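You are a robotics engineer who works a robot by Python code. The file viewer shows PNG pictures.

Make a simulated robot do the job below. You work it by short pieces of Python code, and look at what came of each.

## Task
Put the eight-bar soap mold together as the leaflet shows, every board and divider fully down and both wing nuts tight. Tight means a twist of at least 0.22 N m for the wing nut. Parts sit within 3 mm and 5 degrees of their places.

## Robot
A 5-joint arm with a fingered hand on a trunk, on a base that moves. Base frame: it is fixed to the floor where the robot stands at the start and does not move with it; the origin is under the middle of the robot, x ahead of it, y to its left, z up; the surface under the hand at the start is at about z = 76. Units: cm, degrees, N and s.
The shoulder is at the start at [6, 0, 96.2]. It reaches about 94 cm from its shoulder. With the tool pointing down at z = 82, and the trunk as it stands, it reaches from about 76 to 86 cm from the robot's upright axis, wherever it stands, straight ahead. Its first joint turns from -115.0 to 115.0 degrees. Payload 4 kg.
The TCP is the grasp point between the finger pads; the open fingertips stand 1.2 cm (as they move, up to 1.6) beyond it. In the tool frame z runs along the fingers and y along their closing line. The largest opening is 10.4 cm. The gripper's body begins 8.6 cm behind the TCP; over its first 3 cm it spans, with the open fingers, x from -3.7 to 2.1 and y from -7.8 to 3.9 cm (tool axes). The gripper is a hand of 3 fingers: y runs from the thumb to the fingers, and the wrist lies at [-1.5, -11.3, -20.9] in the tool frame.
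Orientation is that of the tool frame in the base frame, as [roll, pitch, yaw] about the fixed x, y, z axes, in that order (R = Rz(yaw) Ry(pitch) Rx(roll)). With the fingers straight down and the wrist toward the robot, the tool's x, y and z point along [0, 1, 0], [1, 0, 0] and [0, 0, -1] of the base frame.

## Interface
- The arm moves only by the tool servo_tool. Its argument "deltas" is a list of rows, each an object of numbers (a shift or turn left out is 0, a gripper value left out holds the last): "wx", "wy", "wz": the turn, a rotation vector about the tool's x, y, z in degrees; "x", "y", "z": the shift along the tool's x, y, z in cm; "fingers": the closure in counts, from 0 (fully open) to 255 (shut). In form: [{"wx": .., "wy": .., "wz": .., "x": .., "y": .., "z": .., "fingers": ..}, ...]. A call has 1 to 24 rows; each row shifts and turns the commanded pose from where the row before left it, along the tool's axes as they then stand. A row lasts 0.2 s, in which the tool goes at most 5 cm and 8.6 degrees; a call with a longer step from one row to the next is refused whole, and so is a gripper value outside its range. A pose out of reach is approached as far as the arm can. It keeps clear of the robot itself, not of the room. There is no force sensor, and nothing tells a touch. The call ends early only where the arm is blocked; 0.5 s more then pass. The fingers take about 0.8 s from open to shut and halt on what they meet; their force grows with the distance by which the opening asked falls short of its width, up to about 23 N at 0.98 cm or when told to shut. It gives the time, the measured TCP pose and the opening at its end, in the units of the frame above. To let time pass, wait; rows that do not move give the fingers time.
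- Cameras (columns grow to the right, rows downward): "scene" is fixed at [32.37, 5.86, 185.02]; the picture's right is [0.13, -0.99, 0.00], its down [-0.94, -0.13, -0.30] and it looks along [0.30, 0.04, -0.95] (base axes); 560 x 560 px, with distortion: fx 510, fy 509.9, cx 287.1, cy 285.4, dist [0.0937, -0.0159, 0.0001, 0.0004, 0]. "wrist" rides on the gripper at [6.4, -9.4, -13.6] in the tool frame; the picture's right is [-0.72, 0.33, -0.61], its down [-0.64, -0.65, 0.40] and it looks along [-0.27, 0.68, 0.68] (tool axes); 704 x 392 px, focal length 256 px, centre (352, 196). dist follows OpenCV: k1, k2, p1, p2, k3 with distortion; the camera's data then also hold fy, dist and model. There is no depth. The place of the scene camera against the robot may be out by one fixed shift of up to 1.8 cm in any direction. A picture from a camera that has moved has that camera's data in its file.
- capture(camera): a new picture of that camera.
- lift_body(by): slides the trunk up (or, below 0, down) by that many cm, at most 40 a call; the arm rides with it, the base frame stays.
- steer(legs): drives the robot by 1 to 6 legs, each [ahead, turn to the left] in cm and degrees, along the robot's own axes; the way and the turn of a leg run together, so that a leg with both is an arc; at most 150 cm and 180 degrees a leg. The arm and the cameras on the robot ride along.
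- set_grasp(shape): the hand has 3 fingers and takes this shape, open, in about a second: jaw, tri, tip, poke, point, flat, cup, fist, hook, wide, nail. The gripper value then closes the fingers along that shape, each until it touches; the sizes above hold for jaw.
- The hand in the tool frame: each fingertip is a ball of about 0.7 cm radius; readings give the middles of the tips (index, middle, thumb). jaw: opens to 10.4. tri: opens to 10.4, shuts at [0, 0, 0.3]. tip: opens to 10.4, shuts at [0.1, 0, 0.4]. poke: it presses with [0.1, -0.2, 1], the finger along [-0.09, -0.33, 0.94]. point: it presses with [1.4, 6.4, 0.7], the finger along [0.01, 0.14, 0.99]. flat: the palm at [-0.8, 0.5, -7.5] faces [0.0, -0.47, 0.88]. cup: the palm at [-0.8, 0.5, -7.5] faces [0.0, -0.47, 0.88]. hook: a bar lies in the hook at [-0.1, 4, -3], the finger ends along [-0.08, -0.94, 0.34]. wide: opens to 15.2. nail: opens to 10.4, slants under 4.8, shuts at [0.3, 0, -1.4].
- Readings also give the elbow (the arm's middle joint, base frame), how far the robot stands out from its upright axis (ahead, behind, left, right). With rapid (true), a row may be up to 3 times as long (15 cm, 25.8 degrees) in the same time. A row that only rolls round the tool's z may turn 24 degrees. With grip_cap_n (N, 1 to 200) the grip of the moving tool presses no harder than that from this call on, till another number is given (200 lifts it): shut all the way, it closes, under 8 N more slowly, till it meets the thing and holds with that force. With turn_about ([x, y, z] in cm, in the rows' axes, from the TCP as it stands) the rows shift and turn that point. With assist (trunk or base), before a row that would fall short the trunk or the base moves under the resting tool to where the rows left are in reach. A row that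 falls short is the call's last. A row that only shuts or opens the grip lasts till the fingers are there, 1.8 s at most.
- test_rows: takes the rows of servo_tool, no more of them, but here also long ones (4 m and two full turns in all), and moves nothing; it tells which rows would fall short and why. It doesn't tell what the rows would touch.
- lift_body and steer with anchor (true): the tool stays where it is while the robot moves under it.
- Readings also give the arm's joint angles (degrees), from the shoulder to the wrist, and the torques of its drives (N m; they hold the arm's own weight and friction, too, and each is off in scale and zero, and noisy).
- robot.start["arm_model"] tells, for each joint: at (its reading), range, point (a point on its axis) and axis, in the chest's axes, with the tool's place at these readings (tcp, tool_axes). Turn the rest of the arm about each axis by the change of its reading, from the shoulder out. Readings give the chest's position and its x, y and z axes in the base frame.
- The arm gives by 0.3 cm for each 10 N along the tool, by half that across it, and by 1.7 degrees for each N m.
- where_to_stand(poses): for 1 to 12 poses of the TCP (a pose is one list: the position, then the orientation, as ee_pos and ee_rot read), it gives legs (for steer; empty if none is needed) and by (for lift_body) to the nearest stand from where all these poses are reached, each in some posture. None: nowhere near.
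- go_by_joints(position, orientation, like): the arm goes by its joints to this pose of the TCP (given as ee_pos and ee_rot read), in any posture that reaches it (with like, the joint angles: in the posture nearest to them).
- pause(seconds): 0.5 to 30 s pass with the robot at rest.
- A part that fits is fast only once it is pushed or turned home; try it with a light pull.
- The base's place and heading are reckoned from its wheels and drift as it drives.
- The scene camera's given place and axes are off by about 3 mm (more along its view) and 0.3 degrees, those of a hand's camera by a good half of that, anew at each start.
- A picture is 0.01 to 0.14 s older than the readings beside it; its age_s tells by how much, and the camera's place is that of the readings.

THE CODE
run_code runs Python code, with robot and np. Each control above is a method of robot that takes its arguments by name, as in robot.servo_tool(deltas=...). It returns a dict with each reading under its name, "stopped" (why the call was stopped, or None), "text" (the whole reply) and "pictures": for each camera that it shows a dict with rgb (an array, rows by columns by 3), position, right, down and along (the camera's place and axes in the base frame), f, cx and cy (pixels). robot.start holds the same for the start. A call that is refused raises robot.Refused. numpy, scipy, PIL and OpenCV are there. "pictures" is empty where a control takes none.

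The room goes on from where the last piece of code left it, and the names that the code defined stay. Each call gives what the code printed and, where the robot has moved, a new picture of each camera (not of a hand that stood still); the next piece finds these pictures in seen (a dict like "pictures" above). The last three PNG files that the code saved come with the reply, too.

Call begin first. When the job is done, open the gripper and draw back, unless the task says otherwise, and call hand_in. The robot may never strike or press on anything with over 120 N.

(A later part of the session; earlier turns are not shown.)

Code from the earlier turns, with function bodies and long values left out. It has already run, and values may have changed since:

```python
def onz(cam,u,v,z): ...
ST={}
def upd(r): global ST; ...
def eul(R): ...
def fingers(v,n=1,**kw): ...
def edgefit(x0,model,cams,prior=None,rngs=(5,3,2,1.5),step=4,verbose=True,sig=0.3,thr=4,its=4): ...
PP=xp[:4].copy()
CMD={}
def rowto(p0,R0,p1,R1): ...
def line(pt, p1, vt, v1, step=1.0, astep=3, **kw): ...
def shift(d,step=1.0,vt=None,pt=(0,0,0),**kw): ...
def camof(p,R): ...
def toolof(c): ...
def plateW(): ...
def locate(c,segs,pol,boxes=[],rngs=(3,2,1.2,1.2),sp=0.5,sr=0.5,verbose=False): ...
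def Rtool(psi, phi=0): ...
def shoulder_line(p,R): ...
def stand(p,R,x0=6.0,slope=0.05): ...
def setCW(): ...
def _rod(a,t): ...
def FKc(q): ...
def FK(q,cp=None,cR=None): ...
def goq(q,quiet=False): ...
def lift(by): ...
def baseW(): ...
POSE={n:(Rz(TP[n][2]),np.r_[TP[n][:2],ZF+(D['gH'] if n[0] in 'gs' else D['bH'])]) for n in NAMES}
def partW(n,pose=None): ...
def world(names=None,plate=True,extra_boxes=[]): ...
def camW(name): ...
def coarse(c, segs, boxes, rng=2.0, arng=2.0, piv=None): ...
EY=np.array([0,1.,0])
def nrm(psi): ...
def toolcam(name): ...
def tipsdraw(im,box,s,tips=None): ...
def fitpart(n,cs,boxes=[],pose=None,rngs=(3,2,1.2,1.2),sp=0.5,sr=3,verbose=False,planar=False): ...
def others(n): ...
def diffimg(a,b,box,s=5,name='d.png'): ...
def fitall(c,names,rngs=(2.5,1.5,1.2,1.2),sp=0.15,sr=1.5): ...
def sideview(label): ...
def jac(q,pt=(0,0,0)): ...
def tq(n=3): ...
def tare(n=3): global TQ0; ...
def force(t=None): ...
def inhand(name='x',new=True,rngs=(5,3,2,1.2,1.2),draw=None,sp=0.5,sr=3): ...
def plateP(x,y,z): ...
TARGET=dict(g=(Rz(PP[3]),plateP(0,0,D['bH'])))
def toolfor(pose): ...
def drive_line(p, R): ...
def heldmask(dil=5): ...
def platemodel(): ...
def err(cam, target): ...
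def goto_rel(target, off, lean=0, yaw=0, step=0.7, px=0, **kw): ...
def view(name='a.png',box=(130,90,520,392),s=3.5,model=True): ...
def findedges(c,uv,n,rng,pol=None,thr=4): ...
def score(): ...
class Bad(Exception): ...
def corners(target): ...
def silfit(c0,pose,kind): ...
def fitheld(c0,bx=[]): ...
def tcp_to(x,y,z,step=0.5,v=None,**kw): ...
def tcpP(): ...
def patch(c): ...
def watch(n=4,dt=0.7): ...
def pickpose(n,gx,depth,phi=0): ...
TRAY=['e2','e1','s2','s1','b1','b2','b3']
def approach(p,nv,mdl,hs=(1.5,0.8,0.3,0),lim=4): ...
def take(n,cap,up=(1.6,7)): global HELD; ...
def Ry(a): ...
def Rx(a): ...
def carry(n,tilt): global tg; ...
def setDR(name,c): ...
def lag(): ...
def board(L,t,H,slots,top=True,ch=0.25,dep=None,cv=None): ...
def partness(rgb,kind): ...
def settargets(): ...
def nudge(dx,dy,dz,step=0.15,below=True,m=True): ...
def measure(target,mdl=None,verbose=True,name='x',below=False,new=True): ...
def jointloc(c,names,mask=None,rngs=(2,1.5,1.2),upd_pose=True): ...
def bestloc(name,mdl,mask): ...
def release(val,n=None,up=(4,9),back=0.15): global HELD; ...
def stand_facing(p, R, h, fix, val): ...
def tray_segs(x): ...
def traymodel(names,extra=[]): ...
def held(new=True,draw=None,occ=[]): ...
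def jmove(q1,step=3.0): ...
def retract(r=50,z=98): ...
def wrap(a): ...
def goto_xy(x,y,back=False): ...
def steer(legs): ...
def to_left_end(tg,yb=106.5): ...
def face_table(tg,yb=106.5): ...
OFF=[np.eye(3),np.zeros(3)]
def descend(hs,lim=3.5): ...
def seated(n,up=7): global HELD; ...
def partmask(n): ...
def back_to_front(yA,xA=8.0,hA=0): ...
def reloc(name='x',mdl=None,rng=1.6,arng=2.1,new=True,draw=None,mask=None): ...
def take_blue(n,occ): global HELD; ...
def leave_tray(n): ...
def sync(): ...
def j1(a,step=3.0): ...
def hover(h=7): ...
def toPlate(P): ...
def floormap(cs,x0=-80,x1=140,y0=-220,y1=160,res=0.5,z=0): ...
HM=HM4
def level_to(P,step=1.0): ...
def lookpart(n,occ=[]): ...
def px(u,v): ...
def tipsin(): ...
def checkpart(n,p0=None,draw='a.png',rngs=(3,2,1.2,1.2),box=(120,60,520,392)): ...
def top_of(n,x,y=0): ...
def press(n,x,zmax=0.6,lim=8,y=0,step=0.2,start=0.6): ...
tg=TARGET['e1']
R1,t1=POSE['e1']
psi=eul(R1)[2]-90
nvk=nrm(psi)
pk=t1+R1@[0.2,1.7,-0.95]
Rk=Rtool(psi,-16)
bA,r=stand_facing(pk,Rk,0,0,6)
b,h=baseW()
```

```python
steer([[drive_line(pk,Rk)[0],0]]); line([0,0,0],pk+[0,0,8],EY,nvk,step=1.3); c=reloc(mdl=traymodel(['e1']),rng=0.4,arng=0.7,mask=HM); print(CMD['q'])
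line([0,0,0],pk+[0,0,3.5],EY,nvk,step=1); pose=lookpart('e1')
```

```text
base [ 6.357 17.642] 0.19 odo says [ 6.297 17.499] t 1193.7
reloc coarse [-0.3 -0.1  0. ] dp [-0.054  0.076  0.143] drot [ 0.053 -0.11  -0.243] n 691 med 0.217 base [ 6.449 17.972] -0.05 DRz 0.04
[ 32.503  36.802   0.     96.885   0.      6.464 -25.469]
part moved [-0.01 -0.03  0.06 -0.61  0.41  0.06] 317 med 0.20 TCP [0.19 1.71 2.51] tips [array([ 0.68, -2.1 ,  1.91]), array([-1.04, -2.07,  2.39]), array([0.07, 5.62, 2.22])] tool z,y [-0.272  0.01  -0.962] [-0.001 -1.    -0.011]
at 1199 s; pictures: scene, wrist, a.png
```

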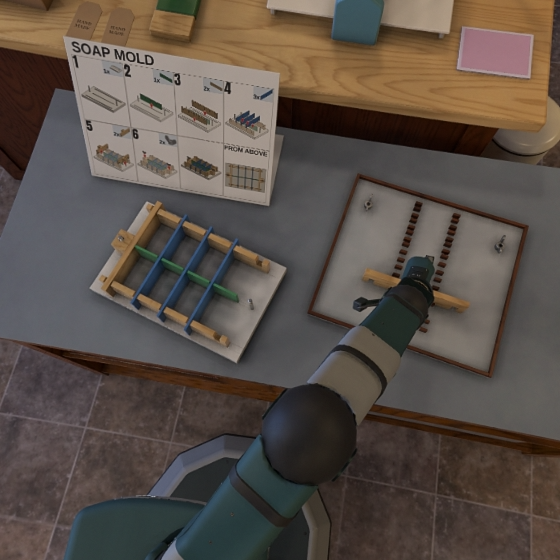

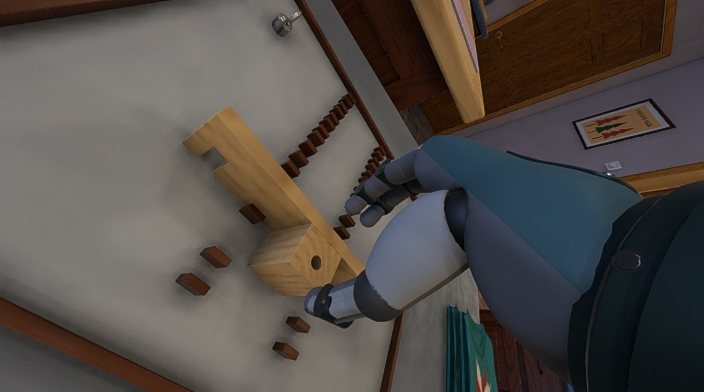

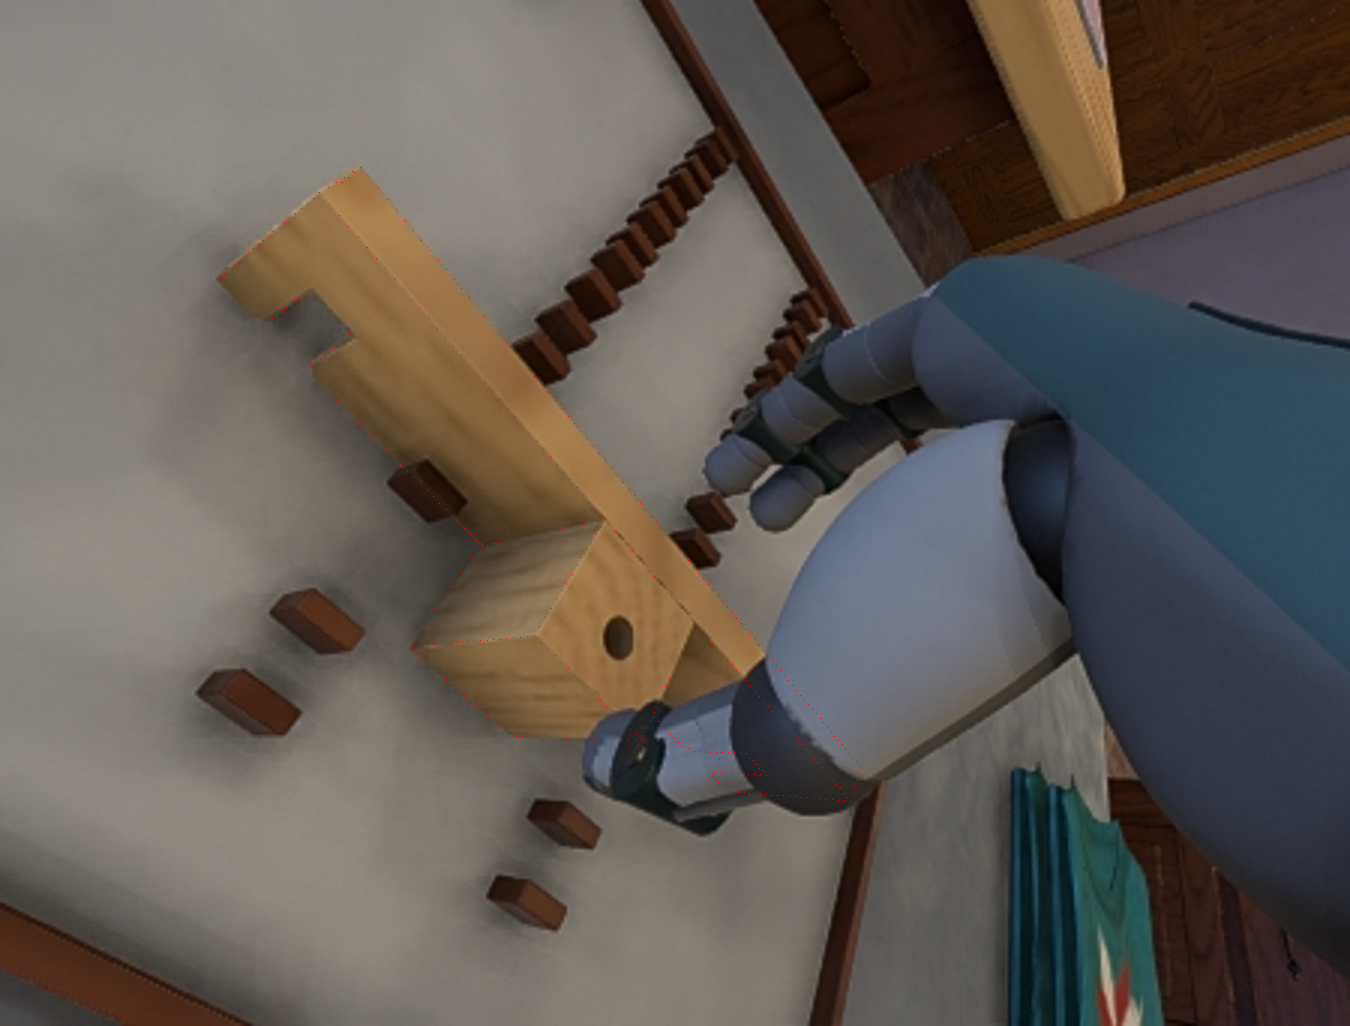

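```python
line([0,0,0],pk+[0,0,2.6],EY,nvk,step=0.5); tare(2)
for h in (1.6,0.8,0):
    line([0,0,0],pk+[0,0,h],EY,nvk,step=0.4); F=force(tq(1)); print(h,F); assert np.linalg.norm(F)<3.5
pose=lookpart('e1'); assert len(edgefit.rs[0])>100
fingers(255,3,grip_cap_n=13); print('w',ST['w'],ST['tips'].tolist(),force(tq(1)))
pp,RR=FK(CMD['q']); HELD=dict(n='e1',pose=(RR.T@pose[0],RR.T@(pose[1]-pp))); held()
shift([0,0,0.6],vt=EY,step=0.3); held(); shift([0,0,1.3],vt=EY,step=0.4); held(draw='a.png'); print(force(tq(1))); tipsin()
```

```text
1.6 [ 0.097 -0.088 -0.093]
0.8 [ 0.307 -0.171 -0.427]
0 [ 0.415 -0.317 -0.587]
part moved [ 0.01  0.01  0.08 -0.99  0.15  0.44] 289 med 0.18 TCP [ 0.21  1.71 -1.  ] tips [array([ 0.66, -2.09, -1.62]), array([-1.05, -2.06, -1.14]), array([ 0.11,  5.62, -1.26])] tool z,y [-0.277  0.019 -0.961] [-0.008 -1.    -0.017]
w 3.91 [[0.64, 2.66, 0.4], [-1.07, 2.68, 0.36], [-0.1, -2.93, 0.28]] [-0.074  0.064 -0.007]
held slip [ 0.01  0.01  0.    0.03 -0.04  0.14] t [-0.468  1.679 -0.94 ] lean,tilt,yaw [-0.96  0.12 78.35] n 292 med 0.17 w 3.91
held slip [-0.03 -0.02 -0.03  0.37 -1.   -0.02] t [-0.487  1.699 -0.907] lean,tilt,yaw [-0.58 -0.89 78.34] n 301 med 0.14 w 3.91
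held slip [ 0.02  0.01 -0.01 -0.49  0.37 -0.88] t [-0.468  1.688 -0.906] lean,tilt,yaw [-1.06 -0.53 77.46] n 299 med 0.15 w 3.88
[-0.13   0.208 -1.039]
tips on part [array([ 0.69, -0.94, -1.59]), array([-0.94, -0.98, -1.06]), array([ 0.2 ,  4.54, -1.2 ])]
at 1212 s; pictures: scene, wrist, a.png
```

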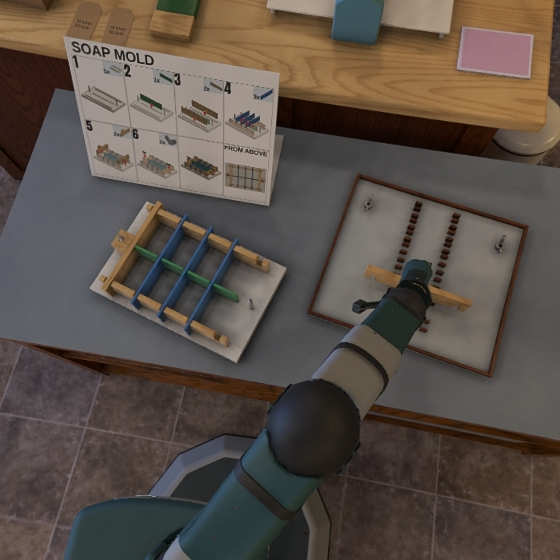

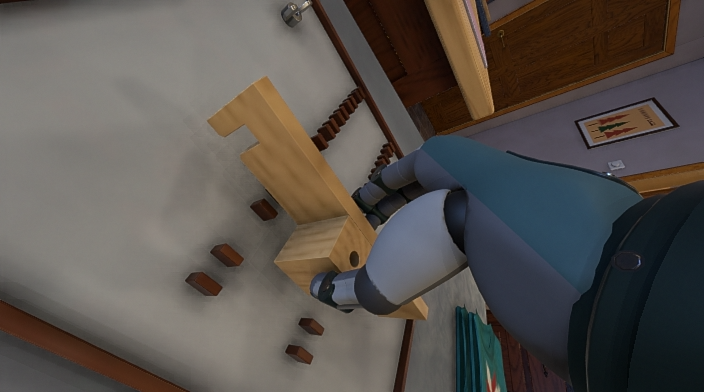

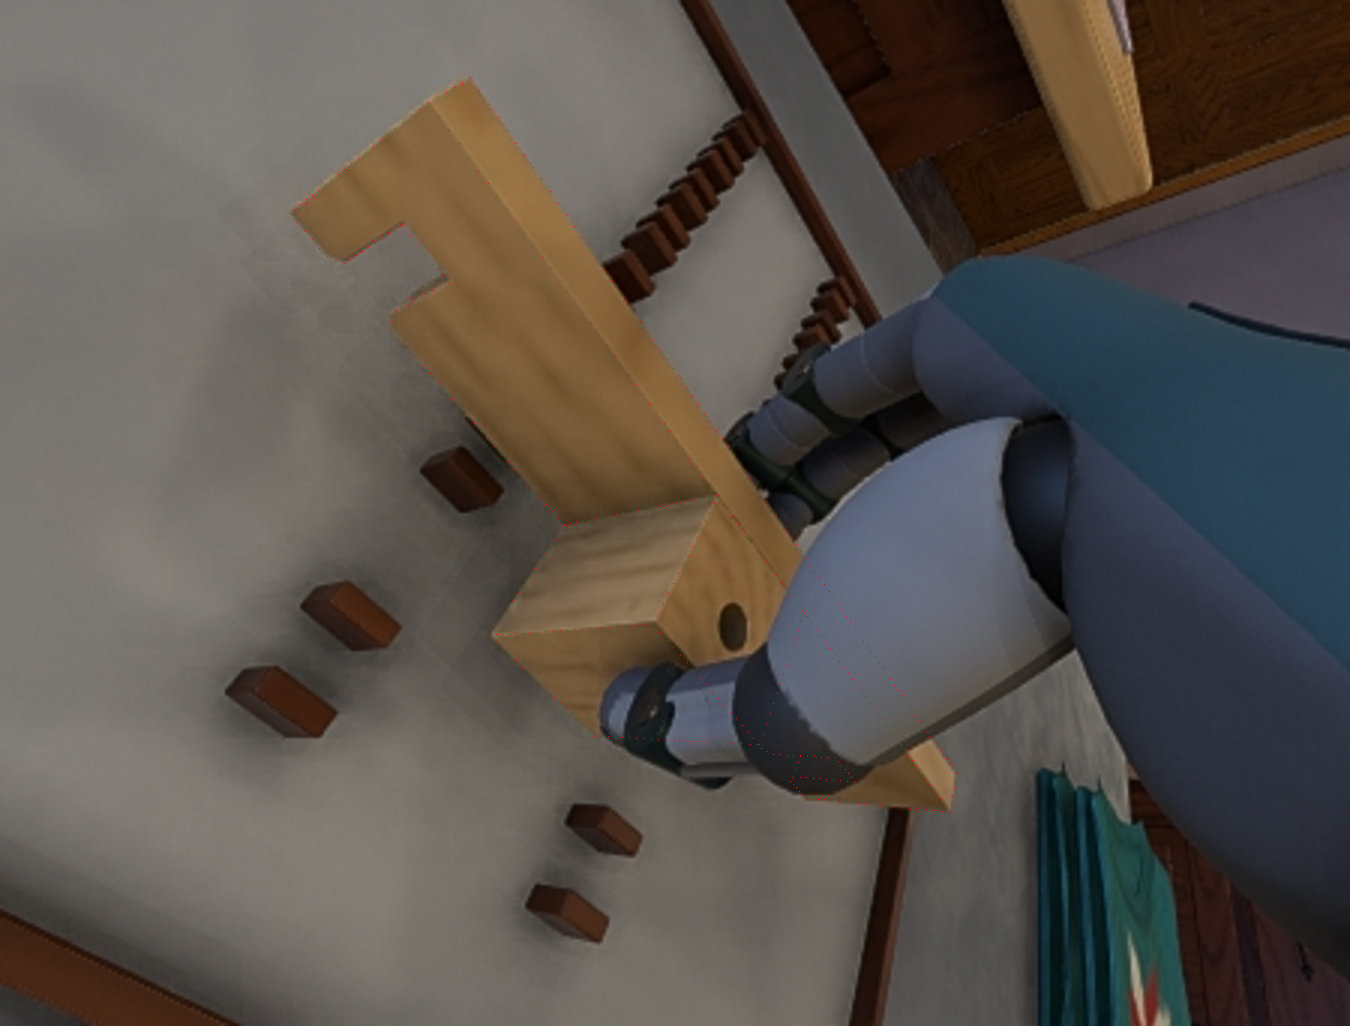

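```python
shift([0,0,8],vt=EY,step=1); del POSE['e1']; TRAY.remove('e1'); retract(); held()
steer([[0,87.3-baseW()[1]]]); held(); bB,r=stand_facing(*toolfor(tg),0,0,6.5); print(bB,r)
b,h=baseW(); steer([[(bB[1]-b[1])/np.sin(np.radians(h)),0]]); steer([[0,-h]]); j1(-46); held(); tipsin()
c=reloc(new=False,mdl=traymodel([]),mask=heldmask(),rng=2.4,arng=2.1,draw='a.png'); print(drive_line(*toolfor(tg)))
```

```text
held slip [-0.02  0.   -0.01 -0.04  0.07  0.44] t [-0.485  1.684 -0.895] lean,tilt,yaw [-1.1  -0.45 77.94] n 303 med 0.14 w 3.84
base [ 6.449 17.972] 87.3 odo says [ 6.504 17.874] t 1221.8
held slip [ 0.01 -0.08 -0.02  0.57  0.1  -0.2 ] t [-0.468  1.761 -0.882] lean,tilt,yaw [ -0.53  -0.36 165.09] n 299 med 0.18 w 3.8
[  6.5   -37.925] 65.27224326216505
base [  3.813 -37.925] 87.3 odo says [  3.45  -37.529] t 1225.7
base [  3.813 -37.925] 0.0 odo says [  3.825 -37.885] t 1229.8
held slip [ 0.02 -0.05 -0.    0.65  1.01 -0.36] t [-0.451  1.811 -0.887] lean,tilt,yaw [  0.06   0.74 155.78] n 301 med 0.16 w 3.9
tips on part [array([ 0.64, -0.77, -1.51]), array([-0.91, -0.81, -1.08]), array([ 0.22,  4.79, -1.34])]
reloc coarse [-0.25 -1.95 -0.6 ] dp [0.134 0.928 0.112] drot [-0.019  0.098  0.782] n 584 med 0.199 base [  4.439 -37.552] 0.78 DRz 0.08
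(np.float64(5.518367961311947), np.float64(62.57765897859695))
at 1239 s; pictures: scene, wrist, a.png
```

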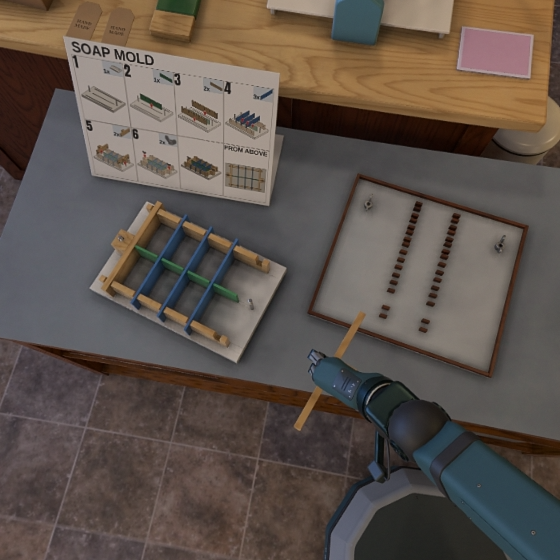

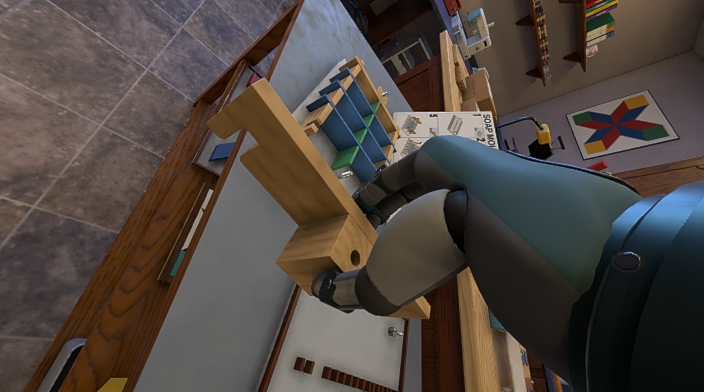

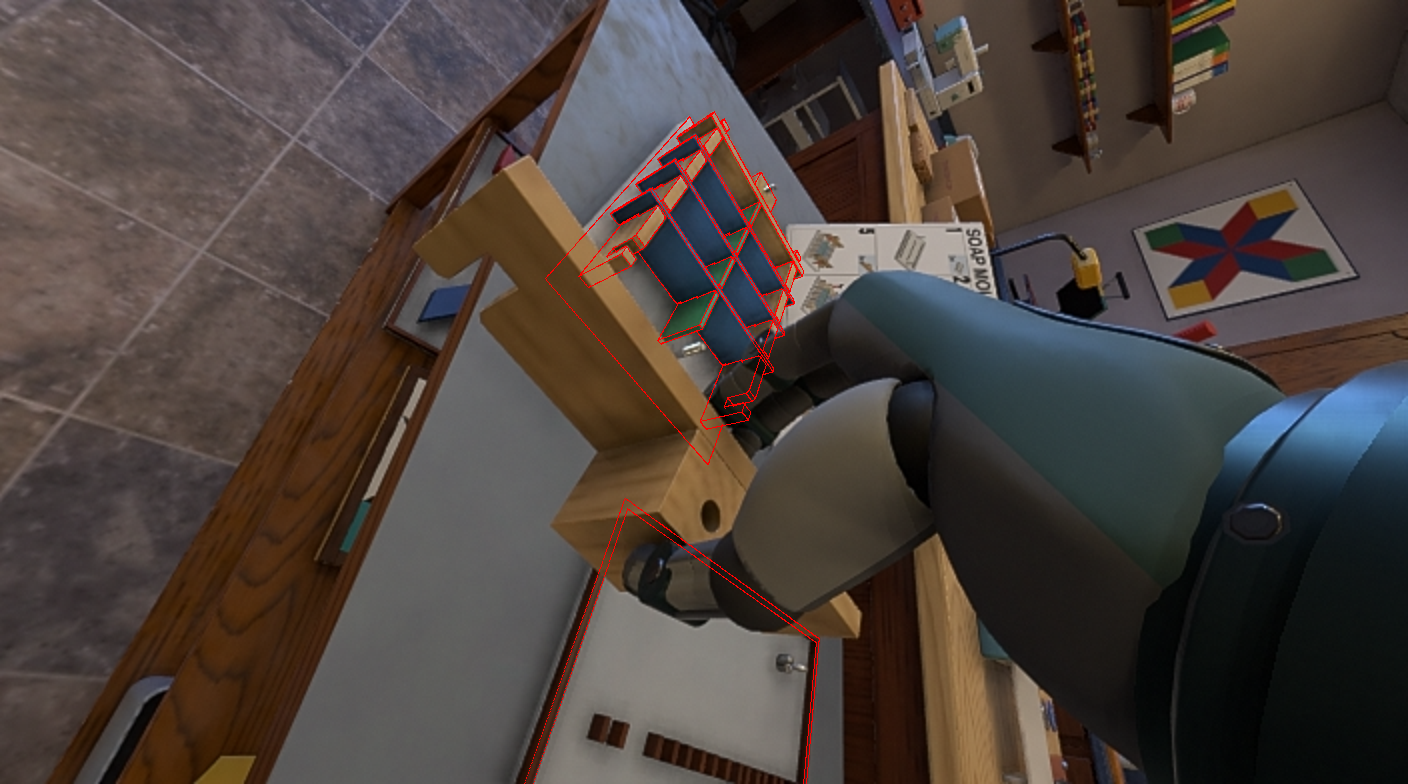

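```python
steer([[4,0]]); Rh,th=HELD['pose']; OFF[:]=[np.eye(3),np.zeros(3)]
line(th,tg[1]+[0,0,11],Rh[:,1],tg[0][:,1],step=1.2); print(CMD['q'])
held(); c=reloc(new=False,mdl=platemodel(),mask=heldmask(),rng=1.0,arng=0.7)
measure(tg,new=False); corners(tg); print(drive_line(*toolfor(tg))); view(box=(130,30,520,392),s=3)
```

```text
base [  8.438 -37.498] 0.78 odo says [  8.23  -37.534] t 1240.4
[-50.108  43.895   0.     75.372   0.     20.656 -25.943]
held slip [ 0.01  0.02 -0.04 -0.15  0.01 -0.37] t [-0.428  1.79  -0.857] lean,tilt,yaw [ -0.15   0.8  160.54] n 303 med 0.15 w 3.79
reloc coarse [0.15 0.1  0.4 ] dp [-0.103 -0.029 -0.057] drot [ 0.361 -0.112 -0.227] n 574 med 0.142 base [  8.117 -37.324] 0.55 DRz 0.03
bottom [ 0.018  0.035 10.914] rot [-0.488  0.762 -0.605] | slip [ 0.    0.    0.   -0.    0.01 -0.01] n 303 616 med 0.15 0.10 tool d [-0.01 -0.01 -0.  ]
   corners +x [ 0.016 -0.083 10.767]  -x [ 0.019  0.153 11.062]
(np.float64(2.498893012349073), np.float64(62.115664523307444))
at 1245 s; pictures: scene, wrist, a.png
```

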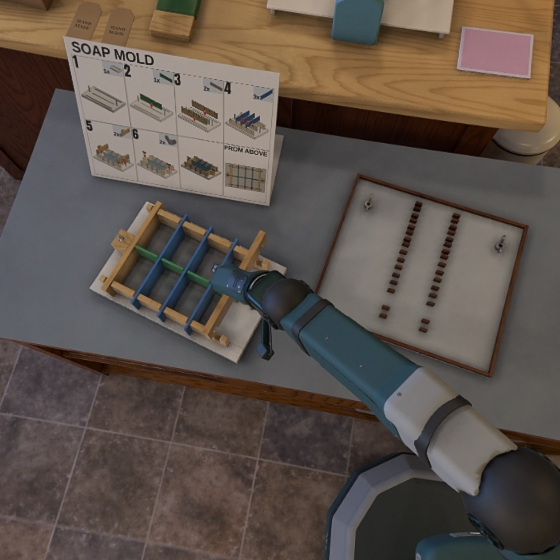

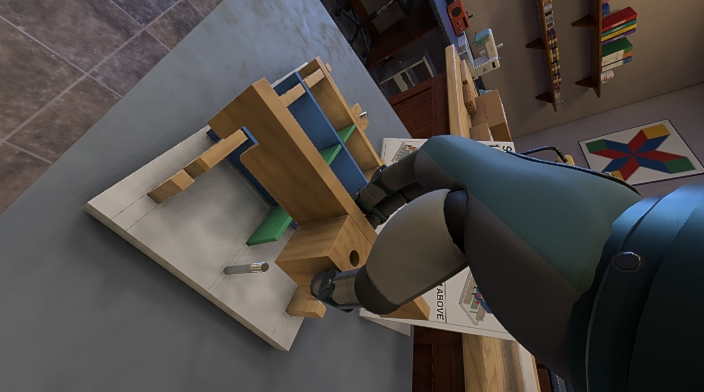

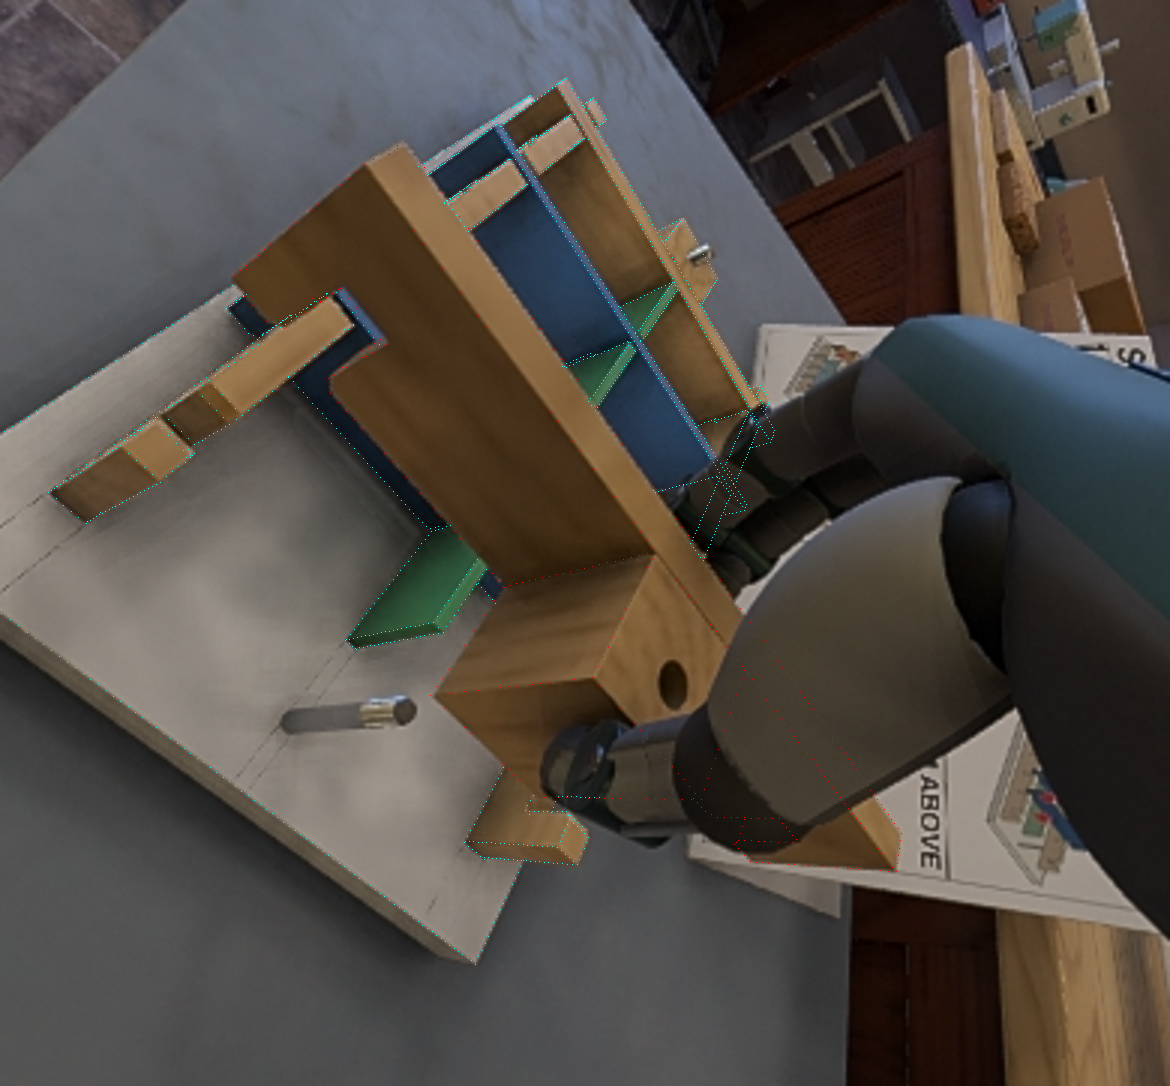

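```python
c=HELD['cam']; print('stud',toPlate(onz(c,130+405.5/3-0.5,30+712.5/3-0.5,PP[2]+6.44)))
steer([[2.3,0]]); held(); c=reloc(new=False,mdl=platemodel(),mask=heldmask(),rng=0.6,arng=0.7); measure(tg,new=False)
goto_rel(tg,[0,0,9],step=0.7); measure(tg); corners(tg); goto_rel(tg,[0,0,7.4],step=0.5); measure(tg); corners(tg); view(box=(130,30,520,392),s=3)
```

```text
stud [-15.455   0.05    6.44 ]
base [ 10.416 -37.301] 0.55 odo says [ 10.314 -37.477] t 1246.3
held slip [-0.    0.    0.    0.05  0.04  0.16] t [-0.429  1.787 -0.857] lean,tilt,yaw [ -0.11   0.85 160.46] n 300 med 0.18 w 3.79
reloc coarse [-0.05  0.2   0.  ] dp [-0.011  0.017  0.058] drot [ 0.295 -0.064 -0.002] n 723 med 0.095 base [ 10.404 -37.283] 0.55 DRz -0.03
bottom [-2.132 -0.73  10.975] rot [-0.408  0.817 -0.454] | slip [ 0.    0.    0.    0.    0.01 -0.01] n 299 755 med 0.18 0.10 tool d [-0. -0. -0.]
bottom [-0.041 -0.012  9.012] rot [-0.624  0.044  0.207] | slip [-0.    0.01  0.02 -0.32  0.07  0.3 ] n 300 676 med 0.19 0.09 tool d [-0.03  0.03 -0.02]
   corners +x [-0.041  0.028  9.003]  -x [-0.041 -0.052  9.02 ]
bottom [-0.008  0.02   7.423] rot [ 0.079 -0.209  0.235] | slip [-0.   -0.   -0.   -0.01 -0.02  0.02] n 301 698 med 0.18 0.09 tool d [-0.03  0.04  0.01]
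   corners +x [-0.008  0.065  7.464]  -x [-0.008 -0.026  7.383]
at 1251 s; pictures: scene, wrist, a.png
```

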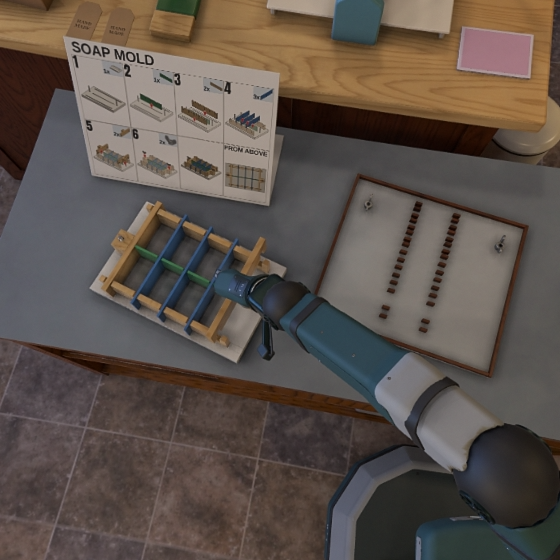

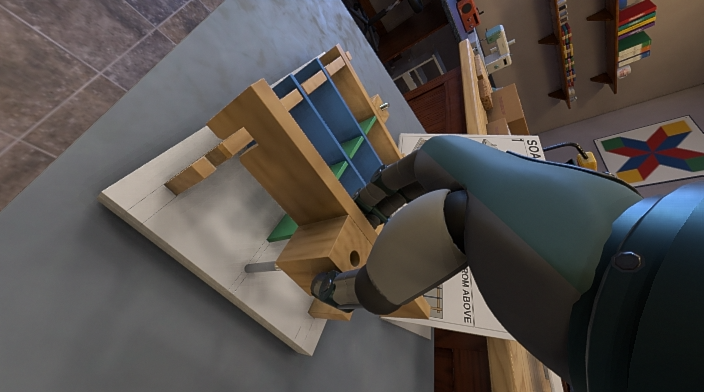

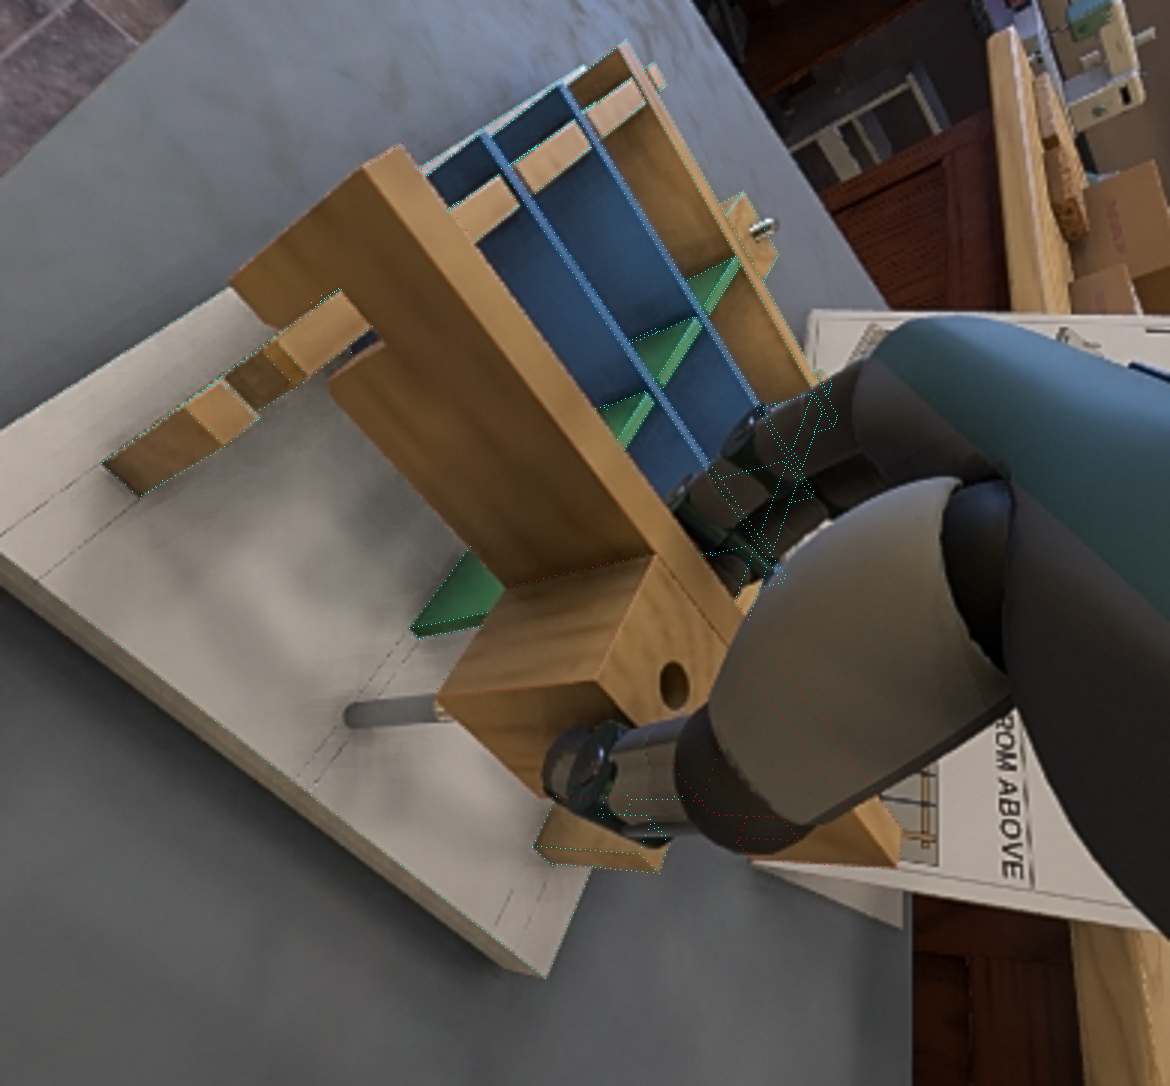

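```python
tare(2)
def down(dzs,ax=0.03,ay=0.03,cl=0.06,lim=3,fz=1.2):
    for dz in dzs:
        e=HELD['eb']; cs,F=nudge(np.clip(ax-e[0],-cl,cl),np.clip(ay-e[1],-cl,cl),dz,step=0.25)
        if np.linalg.norm(F)>lim or F[2]>fz or abs(HELD['er'][1])>1.3: print('stop'); return False
    return True
down((-0.5,-0.35,-0.35,-0.4,-0.4)); view(box=(130,30,520,392),s=3)
```

```text
bottom [ 0.065 -0.017  6.948] rot [ 0.067 -0.228  0.246] | slip [-0.    0.    0.    0.01  0.01 -0.01] n 301 688 med 0.19 0.09 tool d [ 0.   -0.    0.03]
   corners +x [0.065 0.031 6.992]  -x [ 0.065 -0.065  6.903]
   F [-0.144 -0.052 -0.128]
bottom [0.007 0.008 6.615] rot [ 0.059 -0.182  0.224] | slip [ 0.    0.    0.   -0.02  0.02 -0.  ] n 301 696 med 0.19 0.10 tool d [-0.01 -0.03  0.05]
   corners +x [0.007 0.051 6.651]  -x [ 0.007 -0.036  6.58 ]
   F [-0.167 -0.061 -0.107]
bottom [0.048 0.083 6.177] rot [ 0.094 -0.175  0.244] | slip [-0.   -0.   -0.    0.01 -0.    0.02] n 301 679 med 0.20 0.10 tool d [ 0.01  0.03 -0.04]
   corners +x [0.048 0.13  6.211]  -x [0.048 0.036 6.143]
   F [-0.175  0.063 -0.048]
bottom [0.035 0.029 5.785] rot [ 0.621 -0.861  0.406] | slip [-0.06 -0.04  0.    0.55 -0.66  0.15] n 299 683 med 0.18 0.10 tool d [ 0.01  0.02 -0.04]
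   corners +x [0.033 0.107 5.952]  -x [ 0.036 -0.049  5.617]
   F [-0.186 -0.596 -0.693]
bottom [-0.023  0.058  5.372] rot [ 0.648 -0.847  0.394] | slip [-0.   -0.   -0.    0.03 -0.01  0.01] n 296 696 med 0.18 0.10 tool d [-0.04  0.05 -0.05]
   corners +x [-0.024  0.134  5.537]  -x [-0.021 -0.017  5.207]
   F [-0.152 -0.55  -0.66 ]
at 1258 s; pictures: scene, wrist, a.png
```

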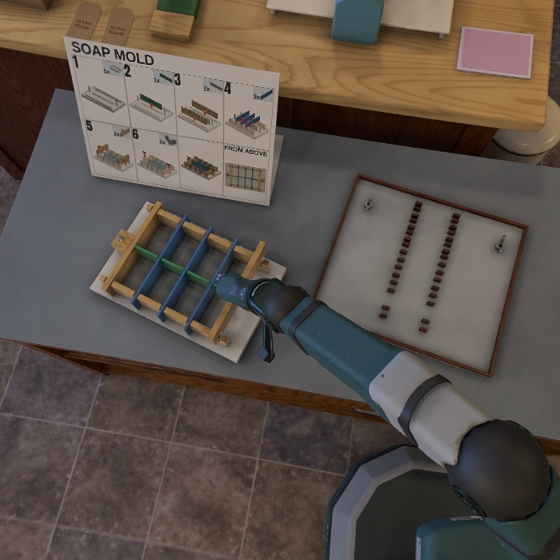

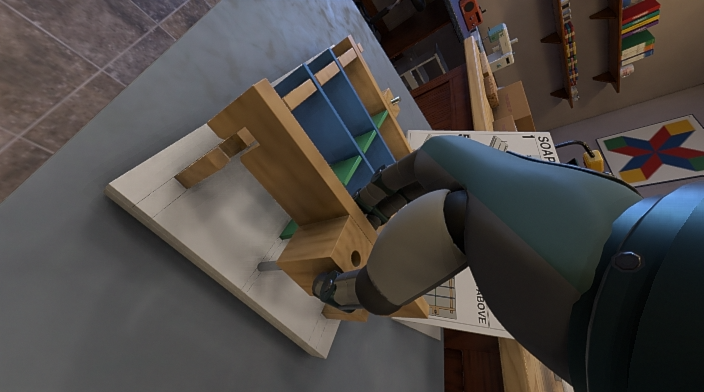

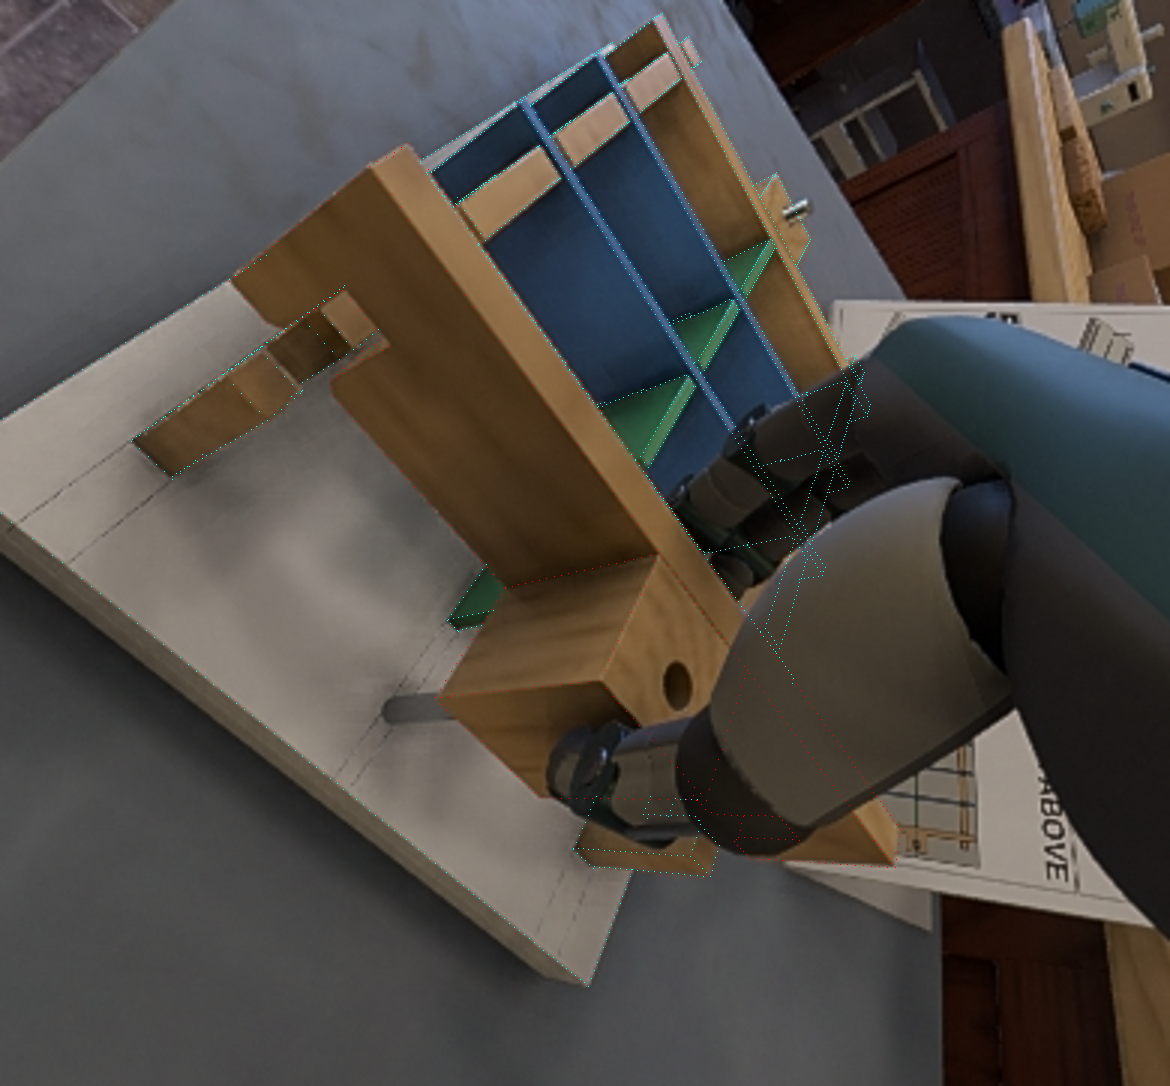

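```python
goto_rel(tg,[0.03,0.02,5.3],yaw=0.4,step=0.3); measure(tg,below=True); corners(tg)
down((-0.3,-0.35,-0.5,-0.7,-0.6,-0.3),ay=0.01); view(box=(130,30,520,392),s=3)
```

```text
bottom [0.071 0.041 5.321] rot [ 0.313 -0.873  0.232] | slip [ 0.   -0.    0.    0.    0.03 -0.02] n 299 694 med 0.18 0.10 tool d [-0.01  0.05 -0.01]
   corners +x [0.069 0.086 5.49 ]  -x [ 0.072 -0.003  5.152]
bottom [ 0.084 -0.014  5.024] rot [ 0.285 -0.945  0.275] | slip [-0.    0.    0.01 -0.01 -0.07  0.04] n 277 700 med 0.15 0.11 tool d [ 0.04  0.02 -0.02]
   corners +x [0.082 0.039 5.207]  -x [ 0.086 -0.067  4.84 ]
   F [-0.083 -0.269 -0.24 ]
bottom [ 0.023 -0.043  4.661] rot [ 0.32  -0.875  0.222] | slip [ 0.   -0.   -0.    0.02  0.04 -0.03] n 296 710 med 0.21 0.11 tool d [ 0.04 -0.03 -0.03]
   corners +x [ 0.022 -0.     4.83 ]  -x [ 0.024 -0.086  4.491]
   F [-0.014 -0.301 -0.246]
bottom [0.039 0.047 4.175] rot [ 0.504 -0.224 -0.205] | slip [ 0.05  0.    0.    0.2   0.63 -0.43] n 299 775 med 0.20 0.10 tool d [ 0.05 -0.01 -0.02]
   corners +x [0.039 0.007 4.219]  -x [0.039 0.087 4.132]
   F [-0.276 -0.255 -0.242]
bottom [0.015 0.056 3.428] rot [ 0.513 -0.443 -0.222] | slip [ 0.   -0.01 -0.01 -0.02 -0.25  0.01] n 298 780 med 0.16 0.11 tool d [ 0.02  0.04 -0.05]
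   corners +x [0.015 0.012 3.514]  -x [0.015 0.099 3.343]
   F [-0.124 -0.442 -0.465]
bottom [ 0.009 -0.005  2.903] rot [ 0.515 -0.449 -0.223] | slip [ 0.    0.   -0.    0.02  0.01 -0.02] n 295 775 med 0.18 0.09 tool d [-0.    0.02  0.02]
   corners +x [ 0.009 -0.048  2.99 ]  -x [0.01  0.039 2.816]
   F [-0.199 -0.455 -0.439]
bottom [ 0.081 -0.017  2.564] rot [ 0.397 -0.775 -0.051] | slip [-0.02  0.01  0.   -0.1  -0.27  0.17] n 294 777 med 0.17 0.11 tool d [ 0.04 -0.   -0.02]
   corners +x [ 0.08  -0.028  2.715]  -x [ 0.082 -0.007  2.414]
   F [-0.162 -0.775 -0.465]
at 1267 s; pictures: scene, wrist, a.png
```

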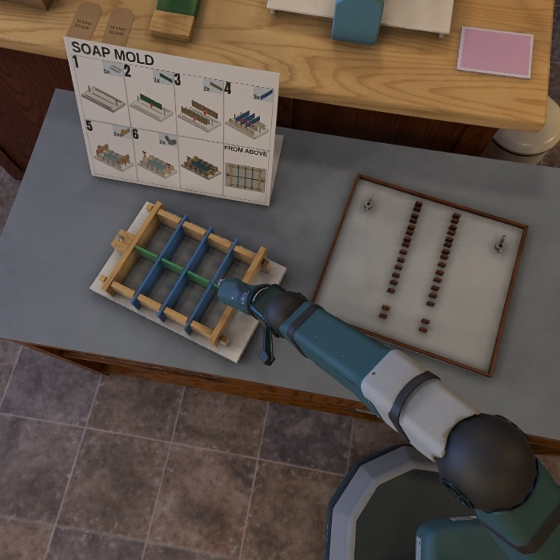

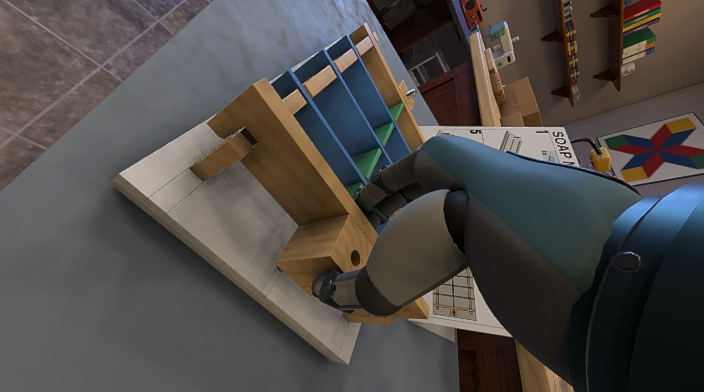

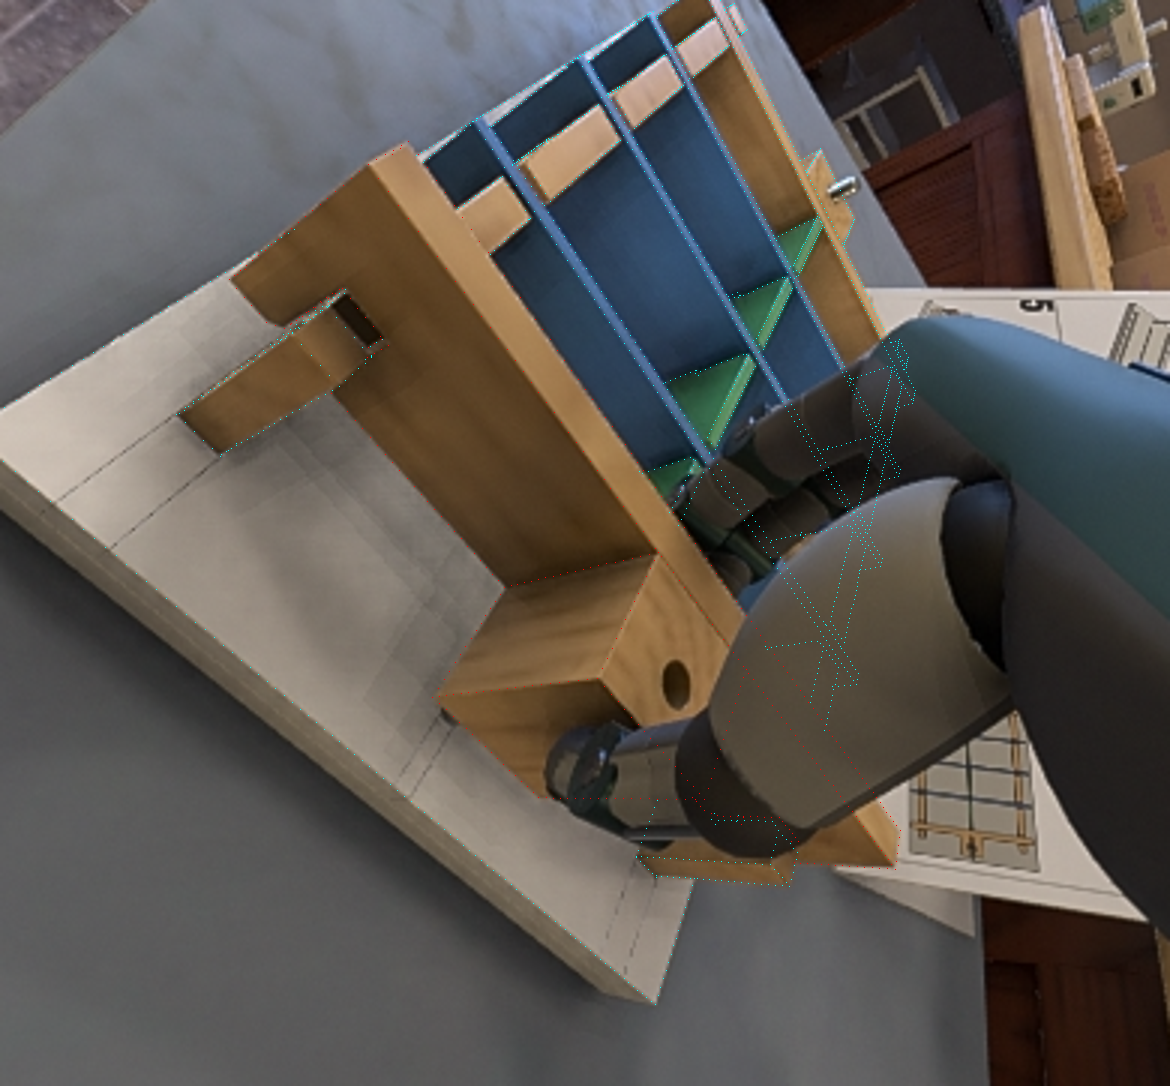

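```python
down((-0.2,-0.2,-0.15,-0.15,-0.15),ax=0.02,ay=0.0,cl=0.05,fz=0.8); tipsin(); view(box=(130,30,520,392),s=3)
```

```text
bottom [0.016 0.015 2.401] rot [ 0.518 -0.365  0.418] | slip [ 0.01 -0.   -0.    0.18  0.36  0.47] n 290 778 med 0.18 0.11 tool d [0.05 0.   0.02]
   corners +x [0.016 0.096 2.472]  -x [ 0.017 -0.065  2.33 ]
   F [-0.183 -0.575  0.69 ]
bottom [ 0.055 -0.039  2.375] rot [ 0.168 -0.475  0.659] | slip [-0.01  0.03  0.01 -0.12 -0.13  0.24] n 281 781 med 0.18 0.11 tool d [ 0.09 -0.04  0.17]
   corners +x [0.054 0.089 2.467]  -x [ 0.057 -0.166  2.283]
   F [-0.352  0.149  4.631]
stop
tips on part [array([ 0.53, -0.89, -1.52]), array([-0.96, -0.84, -0.94]), array([ 0.14,  4.7 , -1.32])]
at 1269 s; pictures: scene, wrist, a.png
```

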